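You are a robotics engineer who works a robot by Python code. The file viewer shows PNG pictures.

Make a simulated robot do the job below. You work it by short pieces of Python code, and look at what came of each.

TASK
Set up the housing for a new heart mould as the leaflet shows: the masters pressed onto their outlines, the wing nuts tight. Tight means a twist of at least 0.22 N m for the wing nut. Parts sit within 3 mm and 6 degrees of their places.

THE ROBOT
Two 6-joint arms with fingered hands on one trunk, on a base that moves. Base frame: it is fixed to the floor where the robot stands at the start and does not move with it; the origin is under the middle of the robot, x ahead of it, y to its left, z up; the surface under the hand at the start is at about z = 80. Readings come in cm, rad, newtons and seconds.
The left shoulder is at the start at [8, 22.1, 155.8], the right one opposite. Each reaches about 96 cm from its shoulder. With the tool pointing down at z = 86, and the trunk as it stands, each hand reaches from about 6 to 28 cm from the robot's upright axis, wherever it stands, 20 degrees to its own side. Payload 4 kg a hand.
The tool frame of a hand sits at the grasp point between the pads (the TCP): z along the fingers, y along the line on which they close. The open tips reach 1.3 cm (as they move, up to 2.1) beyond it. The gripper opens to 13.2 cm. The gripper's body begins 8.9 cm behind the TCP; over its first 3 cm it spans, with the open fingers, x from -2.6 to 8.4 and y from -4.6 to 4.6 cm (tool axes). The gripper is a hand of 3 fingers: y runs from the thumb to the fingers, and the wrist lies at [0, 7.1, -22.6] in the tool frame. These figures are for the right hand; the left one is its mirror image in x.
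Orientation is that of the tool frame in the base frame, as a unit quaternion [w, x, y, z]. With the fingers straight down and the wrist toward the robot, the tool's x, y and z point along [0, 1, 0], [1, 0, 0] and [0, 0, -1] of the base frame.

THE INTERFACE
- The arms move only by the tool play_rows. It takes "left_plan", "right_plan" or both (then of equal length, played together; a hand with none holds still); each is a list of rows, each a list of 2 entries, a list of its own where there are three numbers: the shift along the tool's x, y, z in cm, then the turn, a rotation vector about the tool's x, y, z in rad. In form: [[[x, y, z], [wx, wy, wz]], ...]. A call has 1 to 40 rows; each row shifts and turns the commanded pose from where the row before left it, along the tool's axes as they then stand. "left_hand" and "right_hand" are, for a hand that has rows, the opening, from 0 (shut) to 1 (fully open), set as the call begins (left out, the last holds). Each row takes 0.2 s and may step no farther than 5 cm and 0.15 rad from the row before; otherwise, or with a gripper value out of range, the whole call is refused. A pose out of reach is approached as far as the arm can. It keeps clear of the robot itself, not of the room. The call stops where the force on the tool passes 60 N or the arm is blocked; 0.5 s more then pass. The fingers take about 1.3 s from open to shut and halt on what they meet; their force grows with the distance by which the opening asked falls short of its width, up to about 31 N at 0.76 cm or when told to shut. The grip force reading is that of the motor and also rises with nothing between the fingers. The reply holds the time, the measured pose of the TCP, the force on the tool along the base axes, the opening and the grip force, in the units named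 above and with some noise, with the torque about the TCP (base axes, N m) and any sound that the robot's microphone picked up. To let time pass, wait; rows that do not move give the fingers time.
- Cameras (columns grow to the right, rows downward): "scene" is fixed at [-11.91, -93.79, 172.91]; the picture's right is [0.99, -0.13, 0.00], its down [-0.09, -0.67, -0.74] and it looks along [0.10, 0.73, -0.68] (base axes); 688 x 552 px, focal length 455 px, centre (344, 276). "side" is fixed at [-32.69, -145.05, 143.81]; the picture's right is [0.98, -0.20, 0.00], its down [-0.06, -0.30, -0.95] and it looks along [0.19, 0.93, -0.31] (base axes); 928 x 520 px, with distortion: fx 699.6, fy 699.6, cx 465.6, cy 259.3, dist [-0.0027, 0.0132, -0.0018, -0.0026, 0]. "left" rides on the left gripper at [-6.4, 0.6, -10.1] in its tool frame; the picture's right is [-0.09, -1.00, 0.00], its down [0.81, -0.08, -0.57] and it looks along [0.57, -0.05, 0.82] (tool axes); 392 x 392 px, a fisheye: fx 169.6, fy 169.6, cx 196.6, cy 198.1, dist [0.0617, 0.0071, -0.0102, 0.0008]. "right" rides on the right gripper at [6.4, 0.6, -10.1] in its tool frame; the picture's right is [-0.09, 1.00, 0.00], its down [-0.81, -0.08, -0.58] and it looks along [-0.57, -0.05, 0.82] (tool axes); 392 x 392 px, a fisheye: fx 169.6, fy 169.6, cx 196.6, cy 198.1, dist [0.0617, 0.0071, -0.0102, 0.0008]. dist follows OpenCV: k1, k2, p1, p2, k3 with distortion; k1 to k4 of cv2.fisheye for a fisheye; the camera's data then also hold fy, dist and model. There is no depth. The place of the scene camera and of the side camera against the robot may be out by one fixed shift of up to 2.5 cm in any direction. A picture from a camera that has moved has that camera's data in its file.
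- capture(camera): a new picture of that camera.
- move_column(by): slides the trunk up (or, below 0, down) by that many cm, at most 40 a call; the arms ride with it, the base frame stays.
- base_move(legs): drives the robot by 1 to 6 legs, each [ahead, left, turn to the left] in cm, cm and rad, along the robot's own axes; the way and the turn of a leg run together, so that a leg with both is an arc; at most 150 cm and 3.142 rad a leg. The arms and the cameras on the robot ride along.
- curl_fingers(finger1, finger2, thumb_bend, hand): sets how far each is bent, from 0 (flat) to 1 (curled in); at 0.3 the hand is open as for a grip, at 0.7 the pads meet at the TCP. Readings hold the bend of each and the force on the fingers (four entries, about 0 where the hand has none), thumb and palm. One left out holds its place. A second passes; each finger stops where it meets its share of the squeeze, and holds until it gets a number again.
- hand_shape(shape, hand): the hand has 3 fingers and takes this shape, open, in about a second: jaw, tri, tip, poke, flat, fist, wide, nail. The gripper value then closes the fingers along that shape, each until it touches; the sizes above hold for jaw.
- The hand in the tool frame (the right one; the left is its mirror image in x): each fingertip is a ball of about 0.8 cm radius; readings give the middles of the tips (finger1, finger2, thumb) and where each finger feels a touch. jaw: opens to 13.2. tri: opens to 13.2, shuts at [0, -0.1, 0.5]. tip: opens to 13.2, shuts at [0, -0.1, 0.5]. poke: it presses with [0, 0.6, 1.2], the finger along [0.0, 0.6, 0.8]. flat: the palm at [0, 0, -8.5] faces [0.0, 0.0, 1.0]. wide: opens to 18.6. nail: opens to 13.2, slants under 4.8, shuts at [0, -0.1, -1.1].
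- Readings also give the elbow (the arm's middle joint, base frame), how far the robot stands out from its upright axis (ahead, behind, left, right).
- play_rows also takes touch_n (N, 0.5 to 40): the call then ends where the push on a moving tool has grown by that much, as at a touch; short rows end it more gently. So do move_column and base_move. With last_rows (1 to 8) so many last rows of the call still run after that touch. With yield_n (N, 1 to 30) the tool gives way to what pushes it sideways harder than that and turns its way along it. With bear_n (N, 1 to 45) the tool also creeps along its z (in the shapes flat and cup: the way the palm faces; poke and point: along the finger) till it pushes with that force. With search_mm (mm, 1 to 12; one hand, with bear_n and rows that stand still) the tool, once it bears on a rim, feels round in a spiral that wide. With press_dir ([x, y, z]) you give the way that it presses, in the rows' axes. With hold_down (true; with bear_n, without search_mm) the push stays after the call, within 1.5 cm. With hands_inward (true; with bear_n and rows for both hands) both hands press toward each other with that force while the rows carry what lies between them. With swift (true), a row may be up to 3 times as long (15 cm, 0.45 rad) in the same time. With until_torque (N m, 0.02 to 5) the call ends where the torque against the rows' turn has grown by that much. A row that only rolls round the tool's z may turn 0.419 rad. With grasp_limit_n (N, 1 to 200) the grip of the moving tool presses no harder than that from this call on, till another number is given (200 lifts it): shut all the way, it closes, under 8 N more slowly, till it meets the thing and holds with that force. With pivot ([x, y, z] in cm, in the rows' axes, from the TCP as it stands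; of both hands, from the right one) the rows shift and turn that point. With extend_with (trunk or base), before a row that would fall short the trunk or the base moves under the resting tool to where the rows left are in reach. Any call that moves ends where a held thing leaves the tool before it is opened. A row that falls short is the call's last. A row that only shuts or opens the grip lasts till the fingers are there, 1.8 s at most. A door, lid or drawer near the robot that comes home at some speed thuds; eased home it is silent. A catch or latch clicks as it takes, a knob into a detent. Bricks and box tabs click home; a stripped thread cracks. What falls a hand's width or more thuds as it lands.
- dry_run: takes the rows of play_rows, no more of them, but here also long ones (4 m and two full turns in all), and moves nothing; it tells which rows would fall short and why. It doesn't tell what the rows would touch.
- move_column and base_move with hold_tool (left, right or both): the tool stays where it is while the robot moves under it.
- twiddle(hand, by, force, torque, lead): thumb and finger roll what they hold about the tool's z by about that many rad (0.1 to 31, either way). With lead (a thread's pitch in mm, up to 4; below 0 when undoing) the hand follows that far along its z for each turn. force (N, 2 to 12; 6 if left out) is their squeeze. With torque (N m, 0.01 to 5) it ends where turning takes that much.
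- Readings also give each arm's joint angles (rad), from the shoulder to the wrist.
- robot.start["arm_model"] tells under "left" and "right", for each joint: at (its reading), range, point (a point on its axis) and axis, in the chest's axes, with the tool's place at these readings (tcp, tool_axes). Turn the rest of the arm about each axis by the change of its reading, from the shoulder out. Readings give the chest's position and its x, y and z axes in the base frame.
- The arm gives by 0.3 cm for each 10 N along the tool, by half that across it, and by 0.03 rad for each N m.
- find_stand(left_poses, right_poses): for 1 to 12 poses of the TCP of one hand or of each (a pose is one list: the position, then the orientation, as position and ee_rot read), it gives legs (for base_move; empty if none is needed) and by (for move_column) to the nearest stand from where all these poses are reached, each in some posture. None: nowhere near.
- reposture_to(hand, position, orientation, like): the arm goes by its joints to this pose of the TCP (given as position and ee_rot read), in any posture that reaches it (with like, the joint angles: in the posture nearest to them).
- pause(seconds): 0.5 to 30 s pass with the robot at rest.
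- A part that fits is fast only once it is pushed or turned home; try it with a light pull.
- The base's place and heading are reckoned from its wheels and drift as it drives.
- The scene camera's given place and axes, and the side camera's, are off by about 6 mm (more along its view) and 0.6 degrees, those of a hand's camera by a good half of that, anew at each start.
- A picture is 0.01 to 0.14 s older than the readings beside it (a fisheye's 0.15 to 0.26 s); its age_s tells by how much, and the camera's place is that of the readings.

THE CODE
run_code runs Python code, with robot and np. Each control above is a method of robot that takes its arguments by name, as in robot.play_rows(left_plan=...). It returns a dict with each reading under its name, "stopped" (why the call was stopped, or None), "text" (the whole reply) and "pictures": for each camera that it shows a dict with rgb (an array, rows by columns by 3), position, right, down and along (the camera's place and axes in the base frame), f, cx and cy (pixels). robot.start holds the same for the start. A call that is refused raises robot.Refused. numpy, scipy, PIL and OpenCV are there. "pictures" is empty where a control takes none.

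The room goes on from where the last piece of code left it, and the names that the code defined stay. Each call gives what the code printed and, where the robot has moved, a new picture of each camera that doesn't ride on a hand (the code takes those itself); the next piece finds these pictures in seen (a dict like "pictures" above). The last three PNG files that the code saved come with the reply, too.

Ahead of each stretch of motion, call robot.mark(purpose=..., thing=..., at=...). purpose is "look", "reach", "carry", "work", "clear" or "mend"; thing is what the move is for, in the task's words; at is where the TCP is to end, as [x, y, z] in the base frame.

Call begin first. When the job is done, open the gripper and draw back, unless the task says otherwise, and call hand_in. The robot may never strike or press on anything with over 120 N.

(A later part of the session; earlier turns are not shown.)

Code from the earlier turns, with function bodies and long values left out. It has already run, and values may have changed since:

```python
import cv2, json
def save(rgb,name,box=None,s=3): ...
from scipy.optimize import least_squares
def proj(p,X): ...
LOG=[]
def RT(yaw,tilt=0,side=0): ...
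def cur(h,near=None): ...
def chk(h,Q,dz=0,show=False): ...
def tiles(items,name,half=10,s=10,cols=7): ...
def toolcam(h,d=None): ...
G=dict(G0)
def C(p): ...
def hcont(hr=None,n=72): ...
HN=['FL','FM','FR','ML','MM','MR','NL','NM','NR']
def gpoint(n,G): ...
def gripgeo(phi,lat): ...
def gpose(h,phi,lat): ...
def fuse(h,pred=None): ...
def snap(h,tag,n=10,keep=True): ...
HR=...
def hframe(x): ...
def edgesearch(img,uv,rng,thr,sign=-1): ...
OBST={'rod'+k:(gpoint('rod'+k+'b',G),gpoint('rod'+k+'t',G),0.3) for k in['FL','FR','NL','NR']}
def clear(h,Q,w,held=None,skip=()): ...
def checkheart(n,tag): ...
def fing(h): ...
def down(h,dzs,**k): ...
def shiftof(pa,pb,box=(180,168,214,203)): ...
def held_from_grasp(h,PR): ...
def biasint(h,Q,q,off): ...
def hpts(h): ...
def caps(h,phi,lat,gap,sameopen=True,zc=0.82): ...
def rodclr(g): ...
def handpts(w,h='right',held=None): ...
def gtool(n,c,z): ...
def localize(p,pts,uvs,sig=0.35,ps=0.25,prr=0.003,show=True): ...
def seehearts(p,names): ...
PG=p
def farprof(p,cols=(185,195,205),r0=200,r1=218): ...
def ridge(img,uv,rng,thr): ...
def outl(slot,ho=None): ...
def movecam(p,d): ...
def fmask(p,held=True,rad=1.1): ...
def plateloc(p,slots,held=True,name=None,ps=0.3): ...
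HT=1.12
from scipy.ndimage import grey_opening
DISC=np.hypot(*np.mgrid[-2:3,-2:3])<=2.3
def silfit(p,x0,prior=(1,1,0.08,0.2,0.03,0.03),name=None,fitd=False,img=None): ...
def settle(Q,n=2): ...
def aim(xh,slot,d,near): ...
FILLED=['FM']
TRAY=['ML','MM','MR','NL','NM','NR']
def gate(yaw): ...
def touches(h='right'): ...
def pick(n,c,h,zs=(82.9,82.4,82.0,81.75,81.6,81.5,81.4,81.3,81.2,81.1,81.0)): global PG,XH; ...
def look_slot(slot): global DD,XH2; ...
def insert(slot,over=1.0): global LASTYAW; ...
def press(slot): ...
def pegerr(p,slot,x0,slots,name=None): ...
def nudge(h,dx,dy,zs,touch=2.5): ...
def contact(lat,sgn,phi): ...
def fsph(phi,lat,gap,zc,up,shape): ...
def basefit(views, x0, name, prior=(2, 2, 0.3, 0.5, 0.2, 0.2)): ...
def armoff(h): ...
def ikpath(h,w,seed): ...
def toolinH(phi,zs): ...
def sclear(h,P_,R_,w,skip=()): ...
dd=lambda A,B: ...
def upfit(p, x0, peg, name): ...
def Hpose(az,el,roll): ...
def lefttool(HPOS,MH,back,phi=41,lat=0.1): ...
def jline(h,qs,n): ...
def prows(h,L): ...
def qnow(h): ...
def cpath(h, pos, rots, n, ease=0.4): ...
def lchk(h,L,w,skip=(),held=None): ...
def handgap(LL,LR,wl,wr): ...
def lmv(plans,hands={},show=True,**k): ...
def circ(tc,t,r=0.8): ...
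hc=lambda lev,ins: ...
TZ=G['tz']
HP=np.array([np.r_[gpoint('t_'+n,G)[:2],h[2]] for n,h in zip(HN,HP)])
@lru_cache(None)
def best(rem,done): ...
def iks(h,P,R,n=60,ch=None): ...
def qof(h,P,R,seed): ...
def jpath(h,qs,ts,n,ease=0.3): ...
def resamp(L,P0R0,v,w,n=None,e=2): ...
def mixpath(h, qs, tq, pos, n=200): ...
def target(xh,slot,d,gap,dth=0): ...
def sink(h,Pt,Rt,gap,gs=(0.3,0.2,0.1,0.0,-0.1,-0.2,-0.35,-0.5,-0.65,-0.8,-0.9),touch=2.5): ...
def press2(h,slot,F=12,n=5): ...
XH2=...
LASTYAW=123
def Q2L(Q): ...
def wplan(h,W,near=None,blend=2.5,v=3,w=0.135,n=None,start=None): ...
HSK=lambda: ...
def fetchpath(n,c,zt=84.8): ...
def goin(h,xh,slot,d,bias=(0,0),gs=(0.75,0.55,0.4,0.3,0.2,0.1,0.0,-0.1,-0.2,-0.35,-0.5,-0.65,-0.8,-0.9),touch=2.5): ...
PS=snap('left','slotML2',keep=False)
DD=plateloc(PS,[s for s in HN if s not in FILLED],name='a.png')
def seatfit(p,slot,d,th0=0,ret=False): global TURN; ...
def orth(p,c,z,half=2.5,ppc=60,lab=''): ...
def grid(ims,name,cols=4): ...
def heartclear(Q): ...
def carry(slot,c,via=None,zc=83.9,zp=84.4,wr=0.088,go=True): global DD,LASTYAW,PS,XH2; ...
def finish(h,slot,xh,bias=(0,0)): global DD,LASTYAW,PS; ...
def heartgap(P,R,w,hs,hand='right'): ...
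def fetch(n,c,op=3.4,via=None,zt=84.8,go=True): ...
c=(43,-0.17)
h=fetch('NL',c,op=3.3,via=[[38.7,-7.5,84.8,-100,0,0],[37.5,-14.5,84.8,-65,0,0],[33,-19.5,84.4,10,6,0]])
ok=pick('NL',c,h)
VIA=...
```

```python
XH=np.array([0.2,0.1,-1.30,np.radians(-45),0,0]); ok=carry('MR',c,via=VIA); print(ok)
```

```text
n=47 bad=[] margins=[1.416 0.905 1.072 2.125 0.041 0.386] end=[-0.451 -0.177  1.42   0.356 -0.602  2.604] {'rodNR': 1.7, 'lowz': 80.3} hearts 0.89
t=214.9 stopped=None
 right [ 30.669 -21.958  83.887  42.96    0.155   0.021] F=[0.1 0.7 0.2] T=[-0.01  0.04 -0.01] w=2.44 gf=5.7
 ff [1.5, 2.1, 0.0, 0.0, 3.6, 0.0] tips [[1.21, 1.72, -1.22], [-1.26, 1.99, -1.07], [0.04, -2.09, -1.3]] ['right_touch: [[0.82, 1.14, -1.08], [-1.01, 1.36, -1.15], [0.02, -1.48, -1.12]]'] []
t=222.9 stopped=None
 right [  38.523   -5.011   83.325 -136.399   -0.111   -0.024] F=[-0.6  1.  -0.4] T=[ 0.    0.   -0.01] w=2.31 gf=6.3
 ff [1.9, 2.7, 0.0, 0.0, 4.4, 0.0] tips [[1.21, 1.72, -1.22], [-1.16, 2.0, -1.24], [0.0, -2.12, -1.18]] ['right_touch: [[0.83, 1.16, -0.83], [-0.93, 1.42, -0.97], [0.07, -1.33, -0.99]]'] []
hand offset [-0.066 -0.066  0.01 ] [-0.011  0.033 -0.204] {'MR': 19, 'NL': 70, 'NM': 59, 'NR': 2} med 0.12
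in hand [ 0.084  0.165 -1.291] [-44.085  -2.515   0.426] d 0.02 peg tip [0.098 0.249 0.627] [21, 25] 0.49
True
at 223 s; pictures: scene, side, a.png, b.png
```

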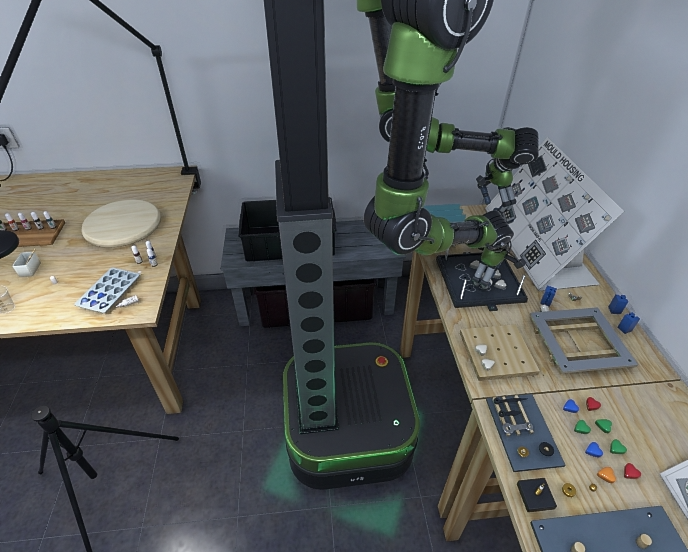

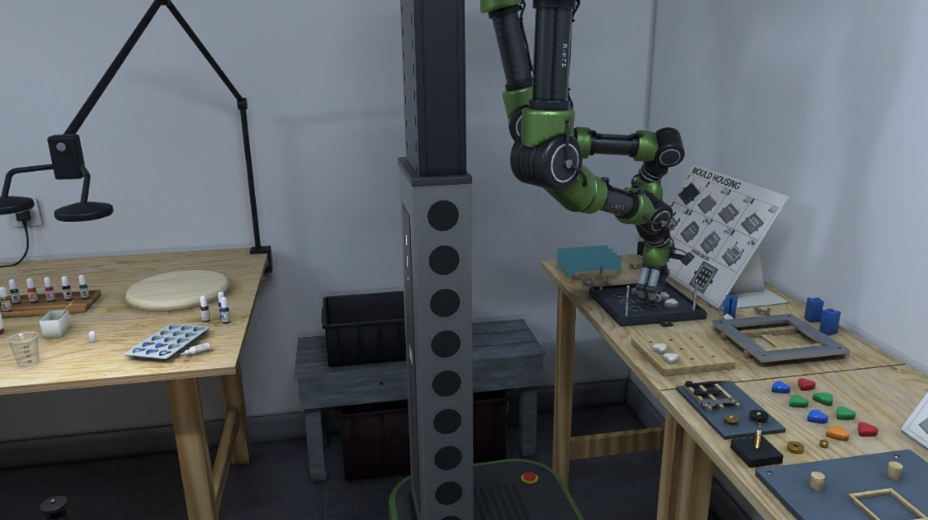

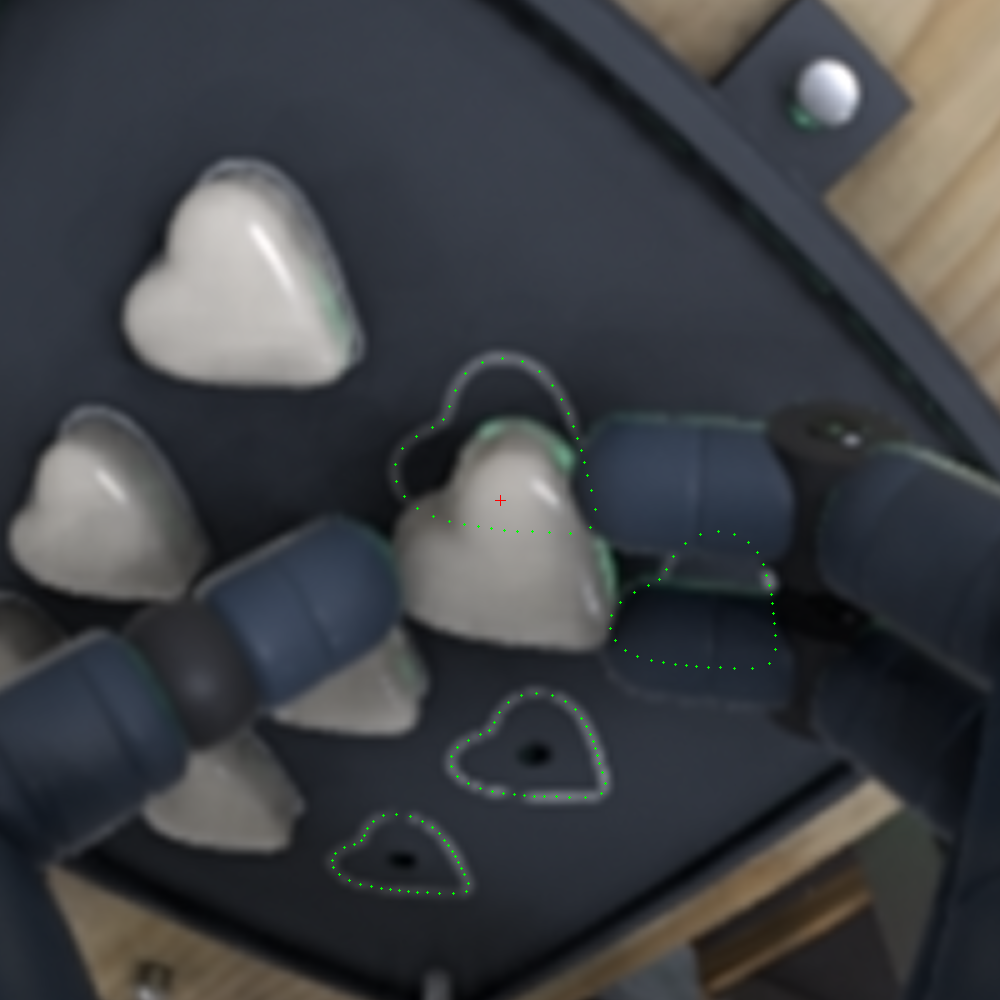

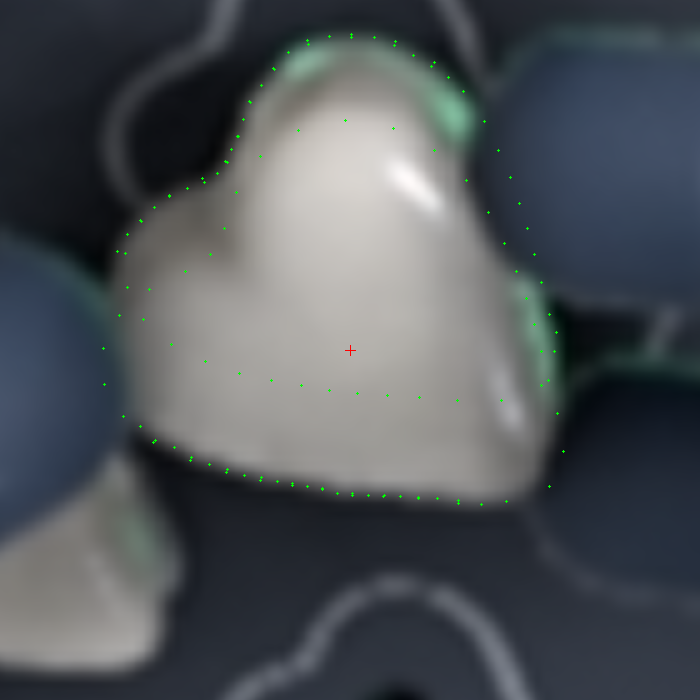

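```python
print(finish('right','MR',XH2))
```

```text
aim [38.652 -4.909 82.273] [-137.059   -2.515   -0.426] gap now 1.05
t=226.6 stopped=stopped in row 15 (right hand): the force on the tool changed by as much as was asked; the commanded pose now lies on the row's line, as far along as the tool got
 right [  38.569   -4.95    81.509 -137.016   -2.243   -0.52 ] F=[ 0.4 -1.2  0.1] T=[ 0.   -0.01 -0.01] w=2.28 gf=6.2
 ff [3.0, 2.9, 0.1, 0.0, 4.4, 0.1] tips [[1.25, 1.7, -1.13], [-1.22, 2.05, -1.06], [0.0, -2.12, -1.18]] ['right_touch: [[0.73, 1.25, -0.7], [-1.03, 1.39, -1.1], [0.0, -1.45, -1.08]]'] ['heard: snap']
peg tip over plate -0.76
hand offset [ 0.032 -0.03  -0.033] [-0.008  0.014  0.011] {'NL': 69, 'NM': 71, 'NR': 25} med 0.12
MR dxy [-0.02  -0.017] dz -0.09 turn 0.0 21 0.28
t=227.8 stopped=None
 right [  38.679   -4.889   81.307 -137.08    -2.413   -0.484] F=[-4.2  0.3 11.8] T=[-0.08  0.07  0.  ] w=2.45 gf=6.1
 ff [5.7, 7.1, 0.0, 0.0, 8.1, 0.0] tips [[1.19, 1.81, -1.19], [-1.22, 1.98, -1.25], [-0.02, -1.94, -1.3]] ['right_touch: [[0.76, 1.5, -0.61], [-1.05, 1.67, -0.81], [-0.01, -1.36, -1.0]]'] []
True
at 228 s; pictures: scene, side, a.png, r.png
```

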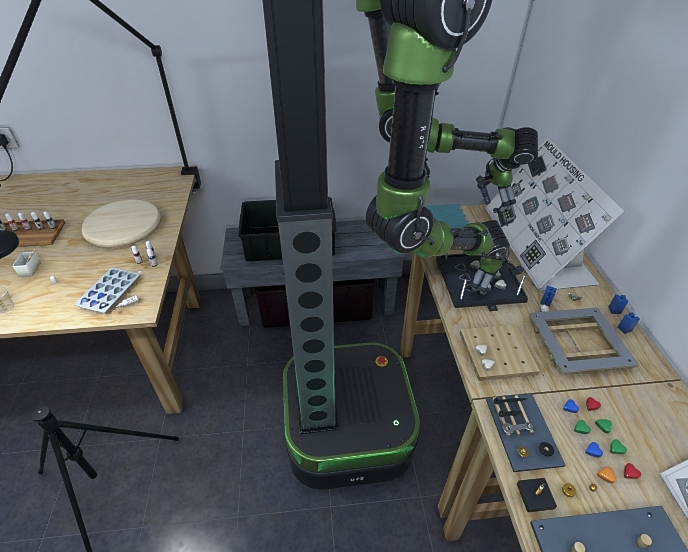

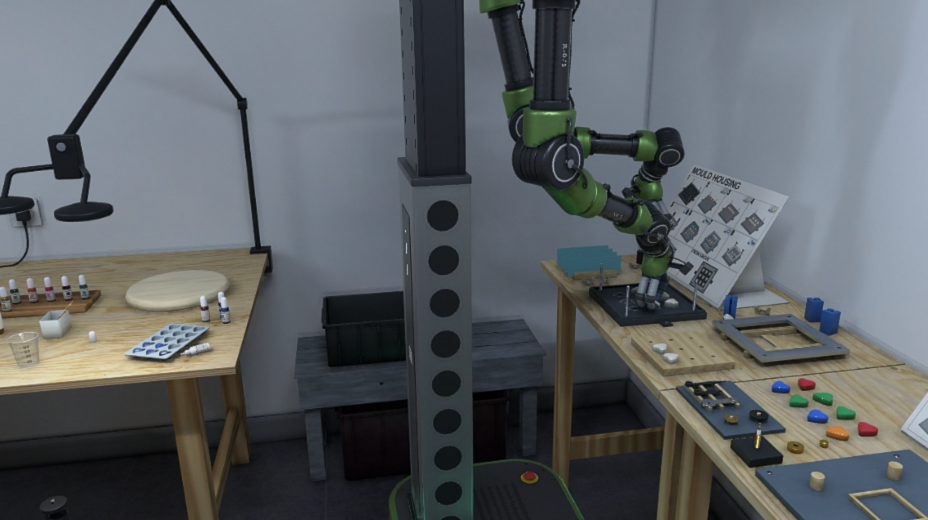

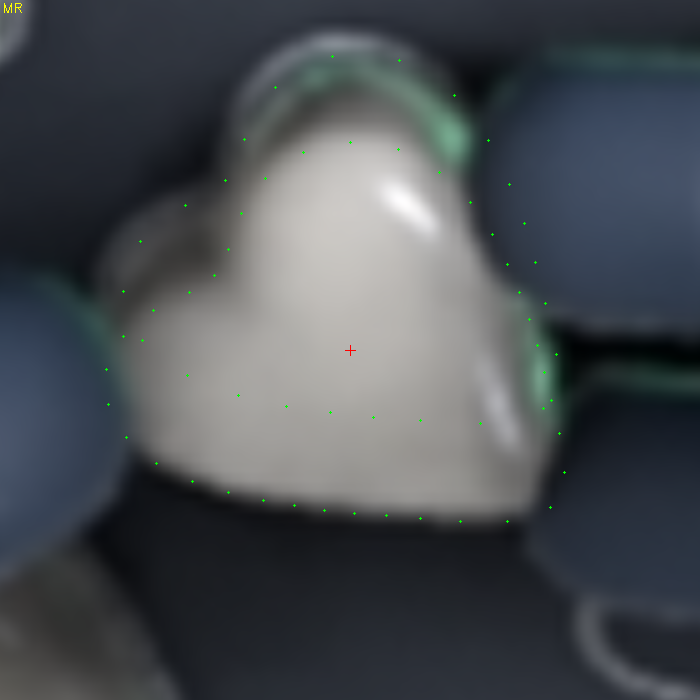

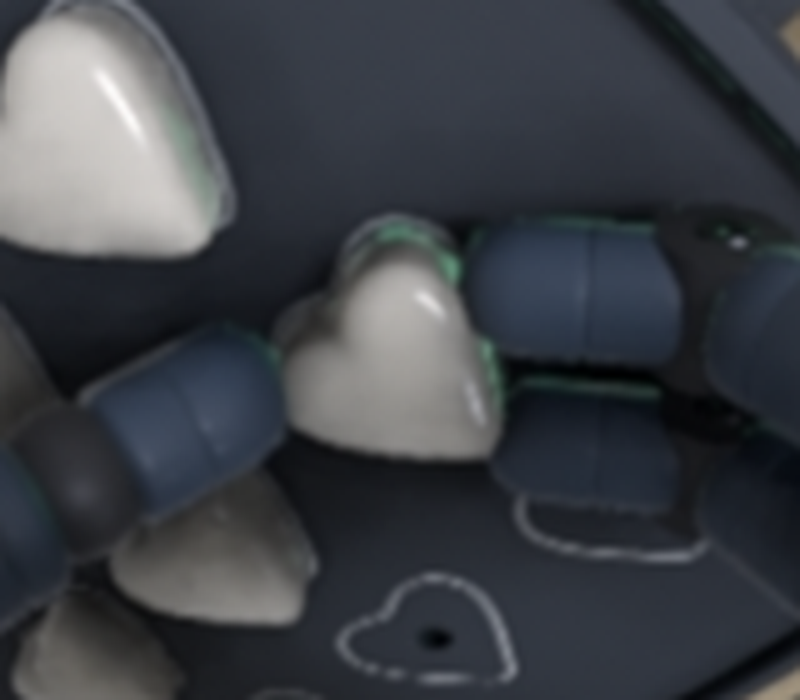

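```python
def addfilled(slot):
    if slot not in FILLED:
        FILLED.append(slot); g=gpoint('h_'+slot,G); OBST['h'+slot]=(np.r_[g[:2],81.5],np.r_[g[:2],81.6],1.5)
def finish(h,slot,xh,bias=(0,0)):
    global PS,DD,LASTYAW,PRESSED
    e=goin(h,xh,slot,DD,bias); sn='snap' in LOG[-1]['text']; PRESSED=False
    if h=='right': LASTYAW=cur(h,LASTYAW)[3]
    PS=snap(h,'in'+slot,keep=False); fr=[s for s in HN if s not in FILLED]
    try: DD=plateloc(PS,fr)
    except Exception as ex: print('no plate fit',ex)
    if e>-0.45: print('RIM'); return False
    tiles([seatfit(PS,slot,DD)],'a.png',half=35,s=10,cols=1)
    if sn: addfilled(slot); print('snapped on the way down'); return True
    if abs(TURN)>3: print('TURNED'); return False
    PRESSED=True; return press2(h,slot)
print(FILLED,TRAY,LASTYAW)
c=(-45,0.2); h=fetch('NM',c,via=[[38.6,-9,84.8,-105,0,0],[37,-15.5,84.8,-72,0,0]])
```

```text
['FM', 'FR', 'FL', 'ML', 'MM', 'MR'] ['NM', 'NR'] -137.0157644912489
n=22 bad=[] margins=[1.432 0.967 1.096 2.132 0.05  0.442] end=[ 0.251 -0.161  1.418  0.047 -1.957  0.072] {'rodFR': 3.1, 'rodNR': 1.5, 'lowz': 81.5}
t=232.3 stopped=None
 right [ 29.068 -27.066  83.604 -18.655  -0.069   0.181] F=[-0.9  1.2 -0.5] T=[-0.04 -0.02  0.  ] w=3.40 gf=0.0
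 ff [0.1, 0.0, 0.0, 0.0, 0.1, 0.0] tips [[1.21, 2.47, -1.06], [-1.19, 2.42, -1.19], [0.03, -2.76, -1.21]] [] []
seen NM [ 29.373 -27.277] 27.3 model [ 29.245 -27.229] 26.6 60 0.022
at 232 s; pictures: scene, side, a.png
```

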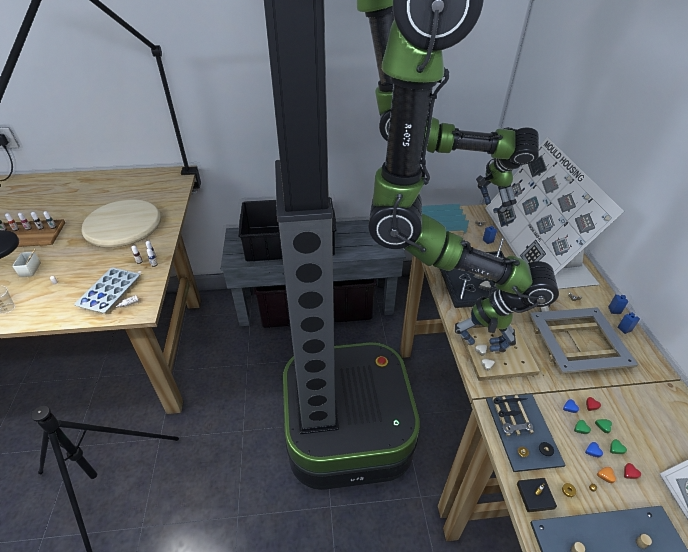

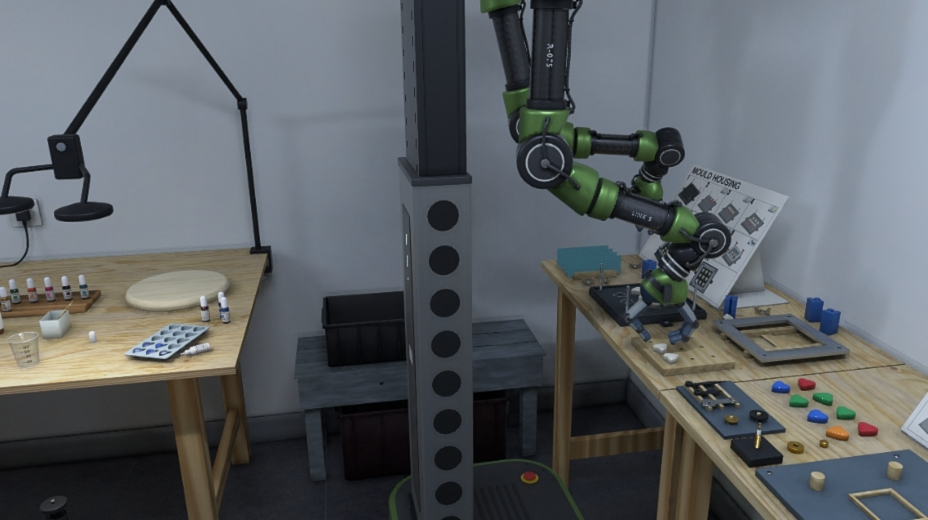

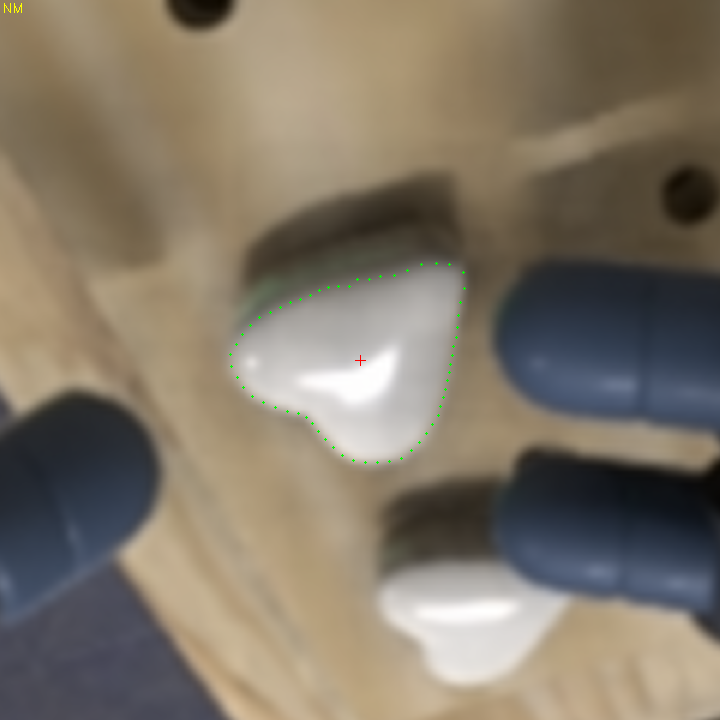

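```python
ok=pick('NM',c,h); print(ok); save(PG['rgb'],'r.png',box=(120,120,280,260),s=5)
if ok:
    XH=np.array([-0.2,0.15,-1.30,np.radians(48),0,0]); VIA=[[34.5,-20,83.9,45,0,0],[37,-13.5,84.1,85,0,0],[36.5,-8,84.4,112,0,0]]; Q=carry('NR',c,via=VIA,go=False); print(len(Q))
```

```text
t=234.5 stopped=stopped in row 8 (right hand): the force on the tool changed by as much as was asked; the commanded pose now lies on the row's line, as far along as the tool got
 right [ 29.167 -27.029  81.506 -18.187  -0.318   0.104] F=[-0.9  0.5 -0.2] T=[-0.01  0.    0.03] w=3.46 gf=0.0
 ff [0.0, 0.0, 0.1, 0.0, 0.0, 0.0] tips [[1.21, 2.47, -1.06], [-1.19, 2.42, -1.19], [0.03, -2.76, -1.21]] [] []
t=236.6 stopped=None
 right [ 29.304 -26.941  81.41  -18.128  -0.272   0.066] F=[-0.1 -0.4  2.3] T=[-0.01  0.02  0.01] w=2.21 gf=6.1
 ff [3.5, 2.5, 0.1, 0.0, 6.7, 0.0] tips [[1.18, 2.05, -1.03], [-1.21, 1.8, -1.08], [0.0, -1.97, -1.29]] ['right_touch: [[0.98, 1.37, -1.07], [-0.86, 1.2, -0.96], [0.0, -1.35, -0.87]]'] []
True
n=38 bad=[] margins=[1.067 0.991 1.138 2.155 0.039 1.692] end=[-0.801 -0.113  1.363 -0.707 -1.385 -1.296] {'rodNR': 3.1, 'lowz': 80.3} hearts 1.15
38
at 237 s; pictures: scene, side, r.png
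```

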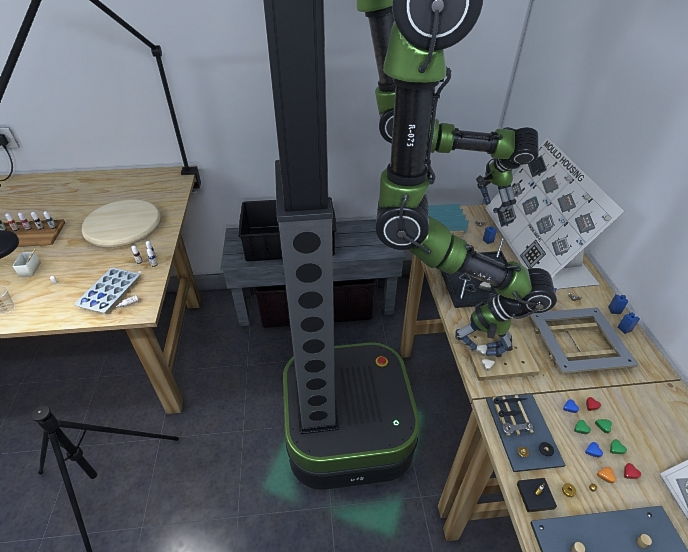

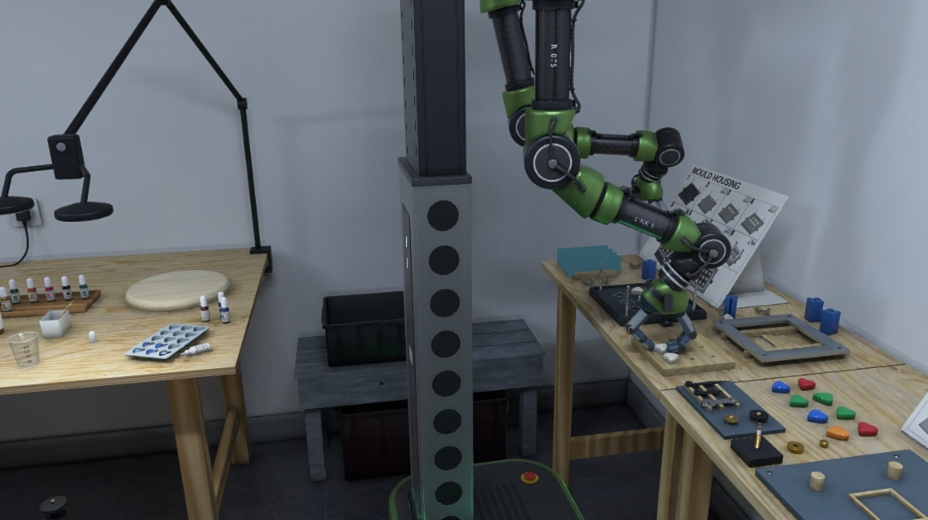

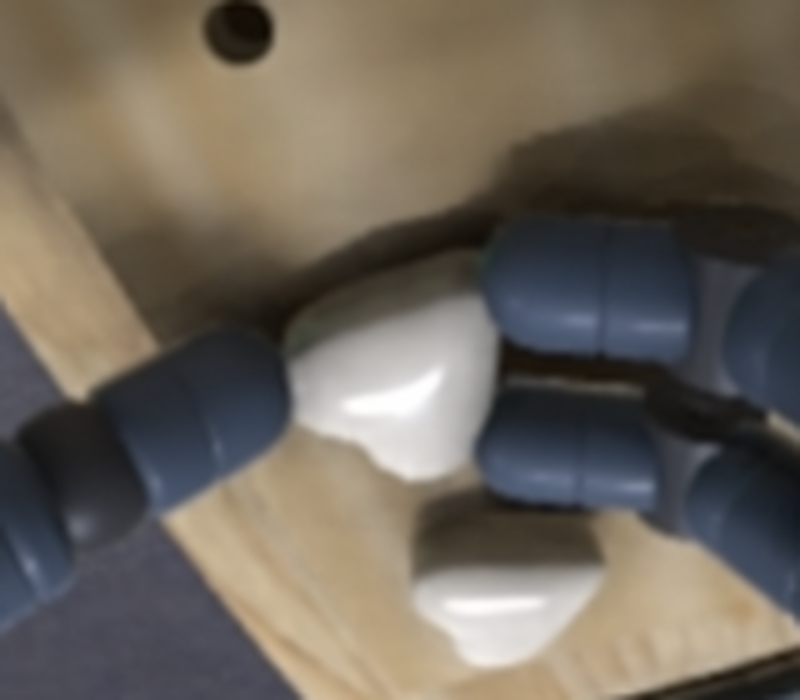

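```python
ok=carry('NR',c,via=VIA); print(ok)
```

```text
n=38 bad=[] margins=[1.067 0.991 1.138 2.155 0.039 1.692] end=[-0.801 -0.113  1.363 -0.707 -1.385 -1.296] {'rodNR': 3.1, 'lowz': 80.3} hearts 1.15
t=244.2 stopped=None
 right [ 33.895  -5.384  83.256 130.601  -0.165  -0.047] F=[ 0.  -0.5 -0.4] T=[0.02 0.03 0.03] w=2.16 gf=6.1
 ff [3.7, 1.5, 0.0, 0.0, 4.7, 0.0] tips [[1.18, 2.05, -1.03], [-1.21, 1.8, -1.08], [0.0, -1.97, -1.29]] ['right_touch: [[0.9, 1.38, -1.08], [-0.91, 1.23, -1.05], [-0.12, -1.23, -0.96]]'] []
hand offset [ 0.001 -0.082 -0.023] [-0.001 -0.     0.   ] {'NR': 6} med 0.06
in hand [-0.179  0.316 -1.292] [47.667  0.966  5.414] d 0.02 peg tip [0.002 0.284 0.619] [19, 24] 0.53
True
at 244 s; pictures: scene, side, a.png, b.png
```

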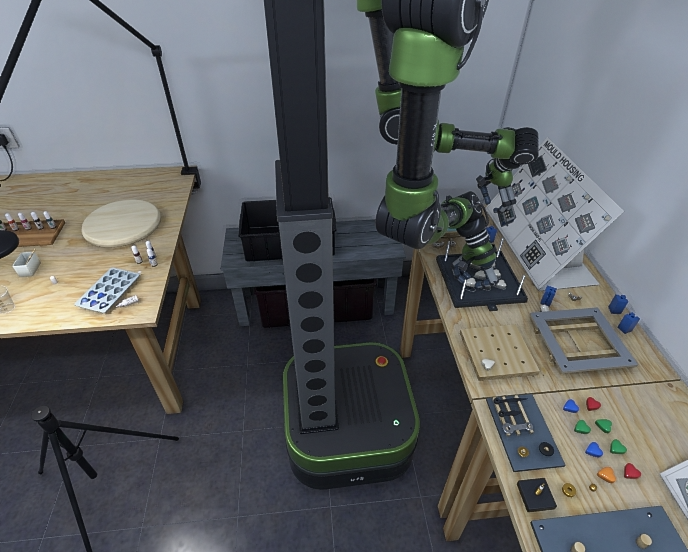

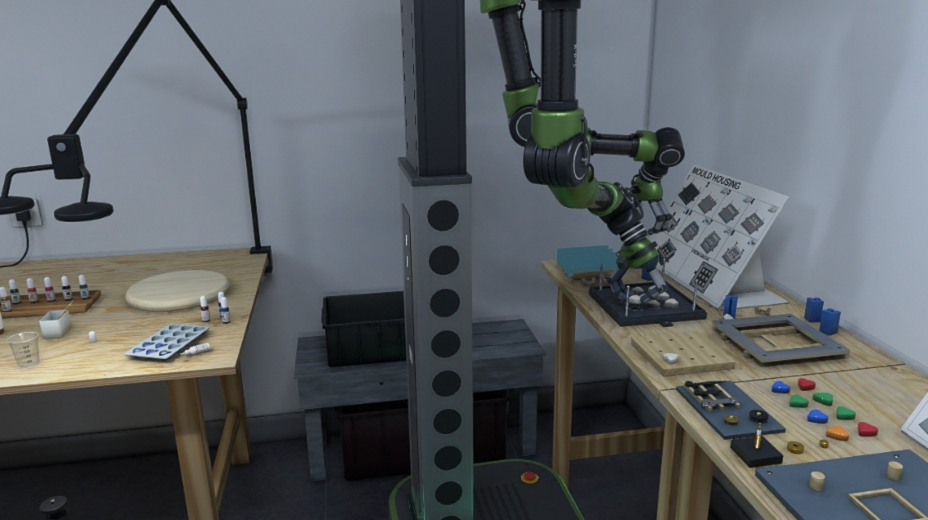

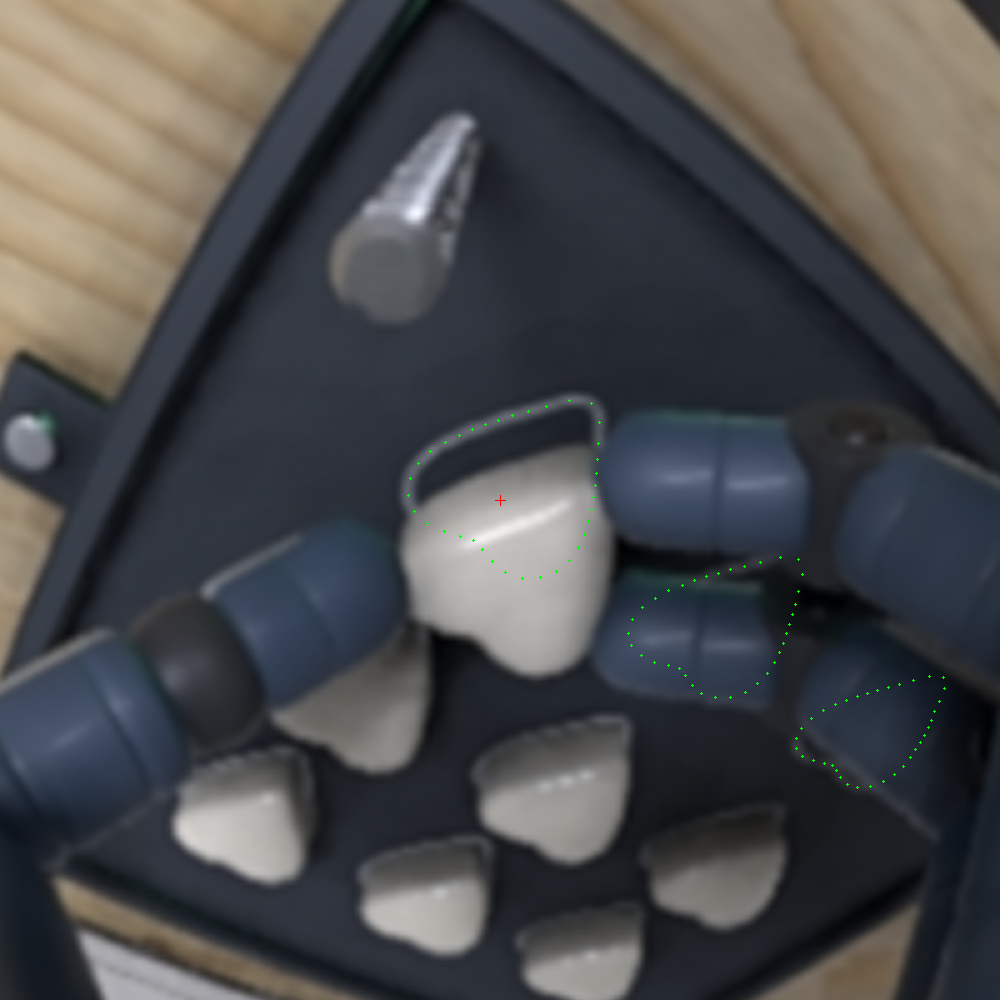

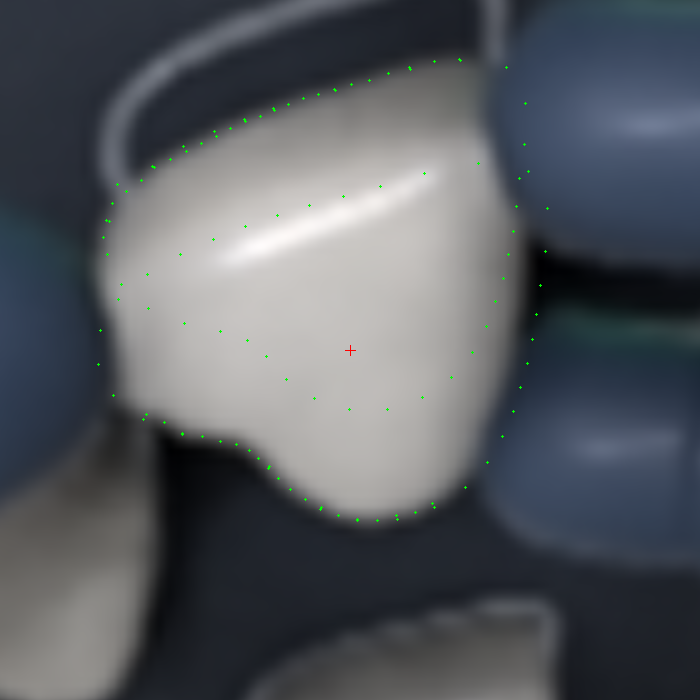

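```python
def plateloc2(p,xh,name=None,usehearts=True):
    a=np.asarray(p['rgb']); img=a.mean(2); tc=toolcam(p['hand']); m0=fmask(p,False,rad=1.0); d=np.zeros(6)
    if xh is not None:
        c_,M_=hframe(xh); poly=cv2.convexHull(np.vstack([proj(tc,np.c_[hcont(HR),np.full(72,l)]@M_.T+c_) for l in(0,-HT)]).astype(np.float32))
        m=lambda e:m0(e) and cv2.pointPolygonTest(poly,(float(e[0]),float(e[1])),True)<-2.5
    else: m=m0
    fr=[s for s in HN if s not in FILLED]; im2=grey_opening(np.maximum(a[...,0],a[...,1]),footprint=DISC)
    th=np.pi+G['pt']; Rz=np.array([[np.cos(th),np.sin(th)],[-np.sin(th),np.cos(th)]])
    K=lambda s_,lev:np.c_[hcont(HR)@Rz+gpoint('h_'+s_,G)[:2],np.full(72,81.65+HT-0.03+lev)]
    ins=lambda poly,e:cv2.pointPolygonTest(poly.astype(np.float32),(float(e[0]),float(e[1])),True)
    for it in range(3):
        q=movecam(p,d); E=[(outl(s_),0.6,[e for e in ridge(img,proj(q,outl(s_)),4 if it==0 else 2,10) if m(e[1])]) for s_ in fr]
        if usehearts:
            for s_ in FILLED:
                A,B=proj(q,K(s_,0)),proj(q,K(s_,-HT)); u=A.mean(0).round().astype(int)
                if not(10<u[0]<380 and 10<u[1]<320) or not m(u): continue
                i3=np.minimum(im2,np.percentile(im2[u[1]-3:u[1]+3,u[0]-3:u[0]+3],40)*0.6)
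                E.append((K(s_,0),2.0,[e for e in edgesearch(i3,A,3,6) if m(e[1]) and ins(B,A[e[0]])<-2.5]))
        E=[e for e in E if e[2]]
        def res(d):
            q=movecam(p,d); return np.r_[np.concatenate([[(uv[i]-e)@n/sg for i,e,n in es] for X,sg,es in E for uv in[proj(q,X)]]),(d[:3]-[-0.04,-0.07,0])/0.1,d[3:]/0.002]
        s=least_squares(res,d,loss='cauchy',f_scale=0.8); d=s.x
    print('hand offset',d[:3],np.degrees(d[3:]),[len(e[2]) for e in E],'med',np.median(np.abs(s.fun[:-6])).round(2))
    if name: q=movecam(p,d); tiles([(p,[196,200],'',*[proj(q,X)[[e[0] for e in es]] for X,sg,es in E],*[proj(q,gpoint('rod'+k+e,G)) for k in('NR','NL','FR','FL') for e in 'tb'])],name,half=100,s=5,cols=1)
    return d
XH3=silfit(PS,np.r_[XH2[:2],-1.25,XH2[3:]],prior=(1,1,0.04,0.2,0.08,0.1),name='b.png')
d1=plateloc2(PS,XH3,usehearts=False); DD=plateloc2(PS,XH3,name='a.png')
```

```text
in hand [-0.22   0.343 -1.235] [46.496  3.114  5.492] d 0.03 peg tip [-0.037  0.239  0.674] [20, 24] 0.48
hand offset [-0.001 -0.083 -0.021] [ 0.003 -0.002 -0.02 ] [4, 3, 30] med 0.1
hand offset [ 0.024 -0.061 -0.1  ] [-0.008  0.034 -0.011] [4, 3, 30, 43, 40, 50, 51, 49, 30] med 0.11
at 244 s; pictures: b.png, a.png
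```

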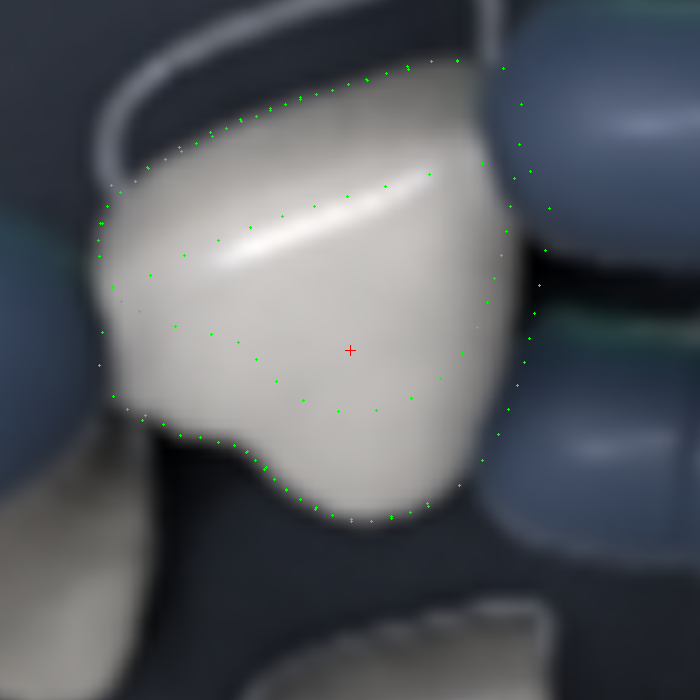

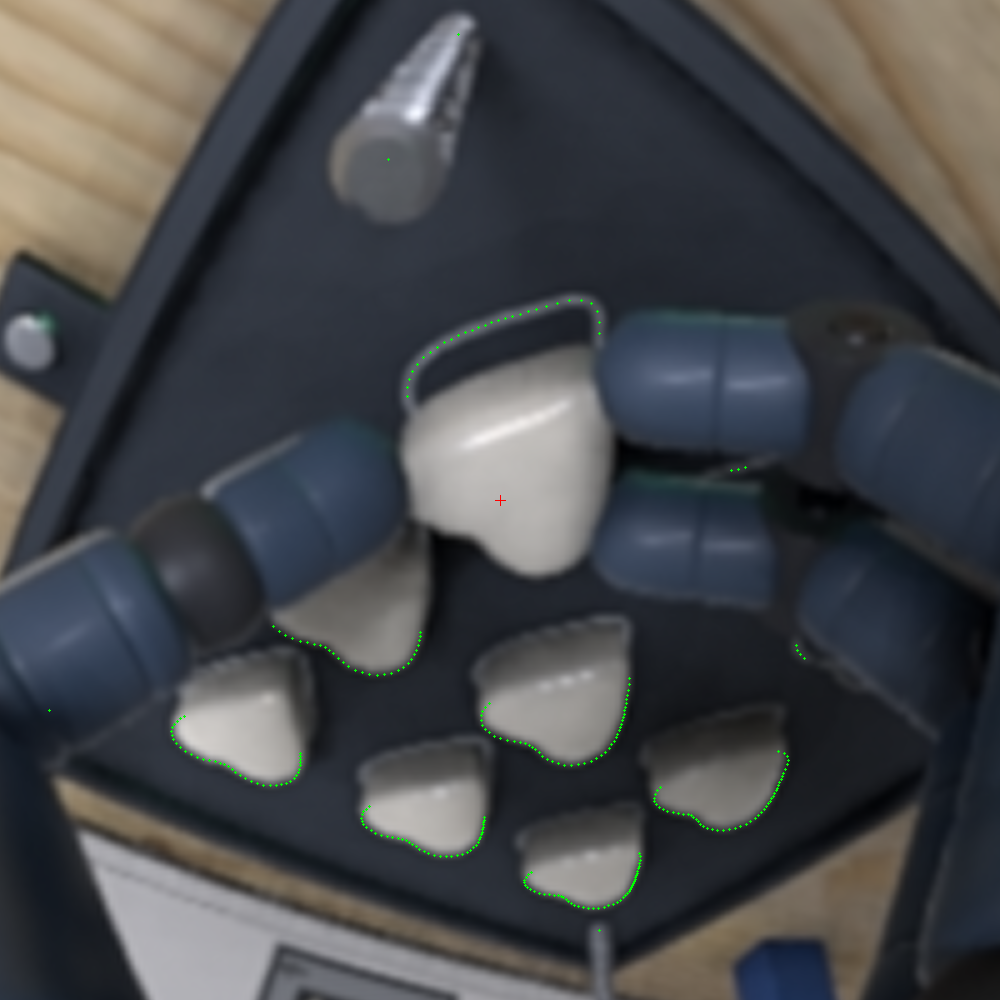

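```python
DD=0.7*d1+0.3*DD
def finish(h,slot,xh,bias=(0,0)):
    global PS,DD,LASTYAW,PRESSED
    e=goin(h,xh,slot,DD,bias); sn='snap' in LOG[-1]['text']; PRESSED=False
    if h=='right': LASTYAW=cur(h,LASTYAW)[3]
    PS=snap(h,'in'+slot); DD=plateloc2(PS,xh)
    if e>-0.45: print('RIM'); return False
    tiles([seatfit(PS,slot,DD)],'a.png',half=35,s=10,cols=1)
    if sn: addfilled(slot); print('snapped on the way down'); return True
    if abs(TURN)>3: print('TURNED'); return False
    PRESSED=True; return press2(h,slot)
print(finish('right','NR',XH3,bias=(0,0.03)))
```

```text
aim [34.071 -5.261 82.315] [132.333   3.109  -5.498] gap now 0.94
t=247.9 stopped=stopped in row 16 (right hand): the force on the tool changed by as much as was asked; the commanded pose now lies on the row's line, as far along as the tool got
 right [ 34.054  -5.272  81.65  132.342   3.035  -5.465] F=[-1.  -0.5  0.4] T=[ 0.01 -0.01  0.02] w=2.25 gf=5.5
 ff [3.6, 2.1, 0.0, 0.1, 5.2, 0.0] tips [[1.18, 2.05, -1.03], [-1.21, 1.8, -1.08], [0.0, -1.97, -1.29]] ['right_touch: [[0.99, 1.42, -1.08], [-0.94, 1.28, -0.95], [-0.24, -1.23, -0.99]]'] []
peg tip over plate -0.67
hand offset [ 0.055 -0.047 -0.1  ] [-0.008  0.602 -0.029] [21, 10, 48, 43, 50, 49, 50, 41] med 0.14
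NR dxy [ 0.004 -0.001] dz 0.02 turn 7.5 5 0.07
TURNED
False
at 248 s; pictures: scene, side, a.png
```

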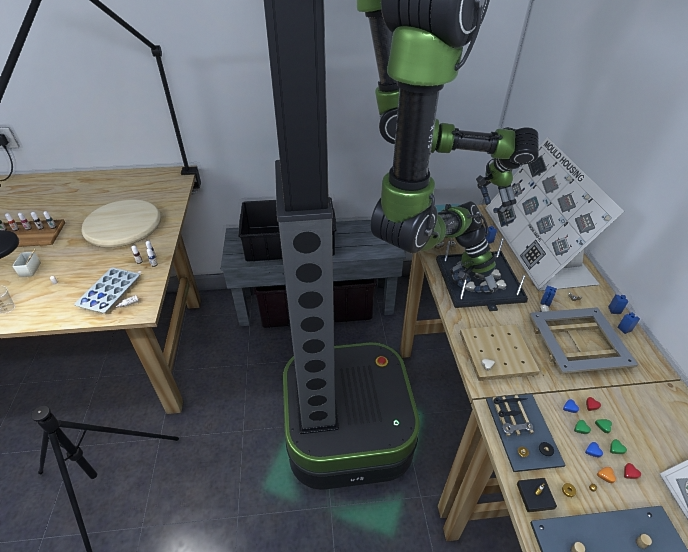

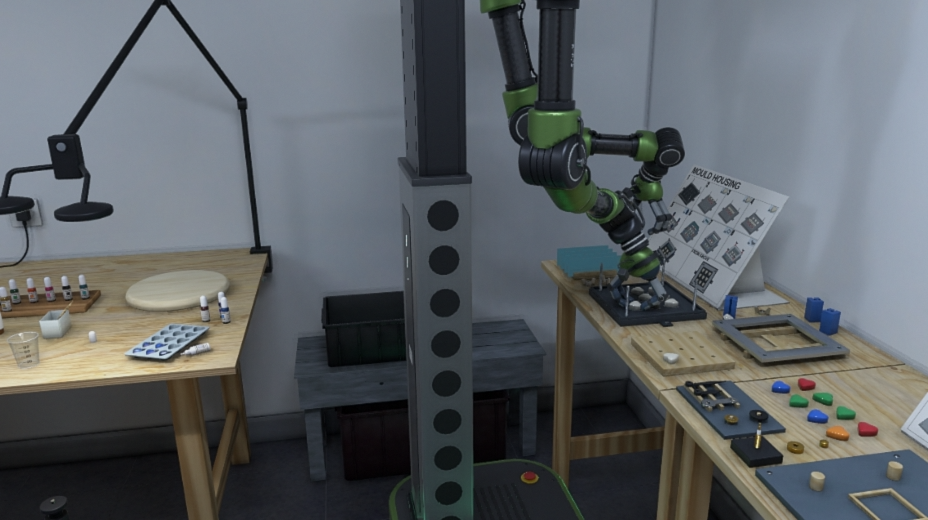

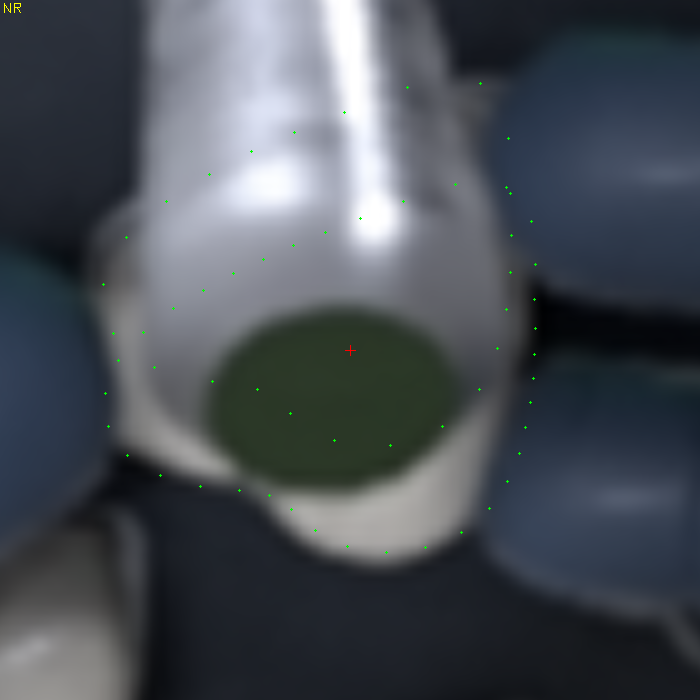

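```python
print(PS['position'],gpoint('rodNRt',G),np.linalg.norm(PS['position']-gpoint('rodNRt',G)))
PRESSED=True; print(press2('right','NR'))
```

```text
[ 28.568 -10.137  91.113] [30.213 -8.7   88.68 ] 3.2695164074887244
t=249.1 stopped=None
 right [ 34.213  -5.288  81.425 132.147   2.701  -5.376] F=[-0.7 -0.1  9.5] T=[-0.2  -0.01 -0.05] w=2.39 gf=6.5
 ff [4.7, 3.2, 0.0, 0.0, 13.6, 0.1] tips [[1.18, 2.05, -1.03], [-1.26, 1.91, -1.12], [0.01, -1.83, -1.39]] ['right_touch: [[0.99, 1.46, -1.05], [-0.91, 1.32, -0.96], [0.34, -1.51, -0.61]]'] ['heard: snap']
True
at 249 s; pictures: scene, side, r.png
```

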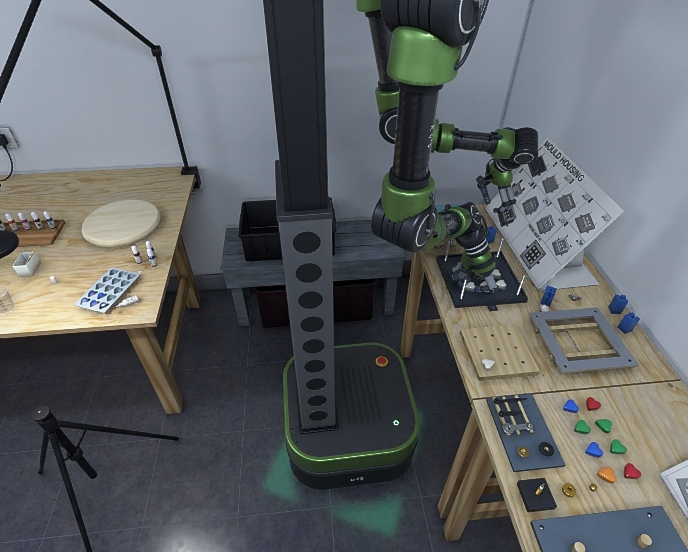

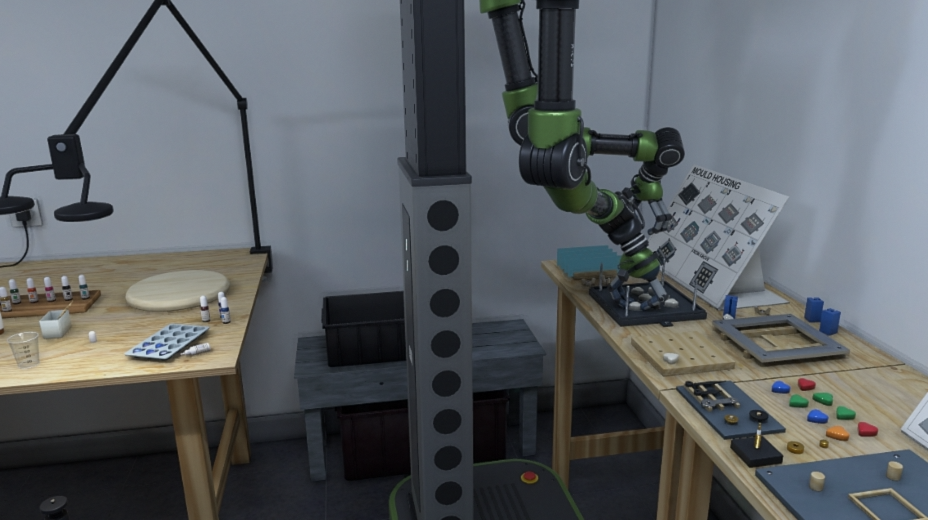

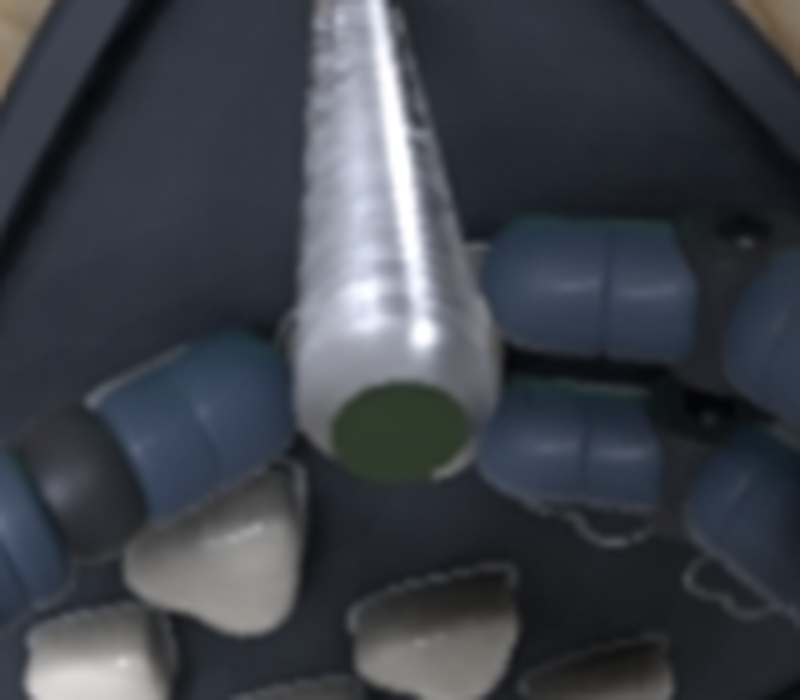

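```python
pStud=snap('right','studNR'); 
for k in('FL','FR','NL','NR'): a,b,r_=OBST['rod'+k]; OBST['rod'+k]=(a,np.r_[b[:2],89.0],0.3)
c=(50,-0.2); h=fetch('NR',c,via=[[36,-8,84.8,112,0,0],[36,-15,84.8,90,0,0]])
```

```text
n=19 bad=[] margins=[1.087 0.89  1.032 2.161 0.36  1.692] end=[ 0.152 -0.252  1.496 -0.628 -1.576 -1.046] {'rodNR': 1.1, 'lowz': 81.6}
t=253.0 stopped=None
 right [ 29.383 -31.938  83.519  57.142   0.418   0.244] F=[-1.1  0.4 -0.3] T=[ 0.05  0.   -0.03] w=3.40 gf=0.0
 ff [0.1, 0.0, 0.0, 0.1, 0.1, 0.0] tips [[1.25, 2.47, -1.13], [-1.13, 2.48, -1.07], [-0.01, -2.52, -1.17]] [] []
seen NR [ 29.271 -31.836] 9.6 model [ 29.185 -31.742] 7.2 57 0.02
at 253 s; pictures: scene, side, a.png
```

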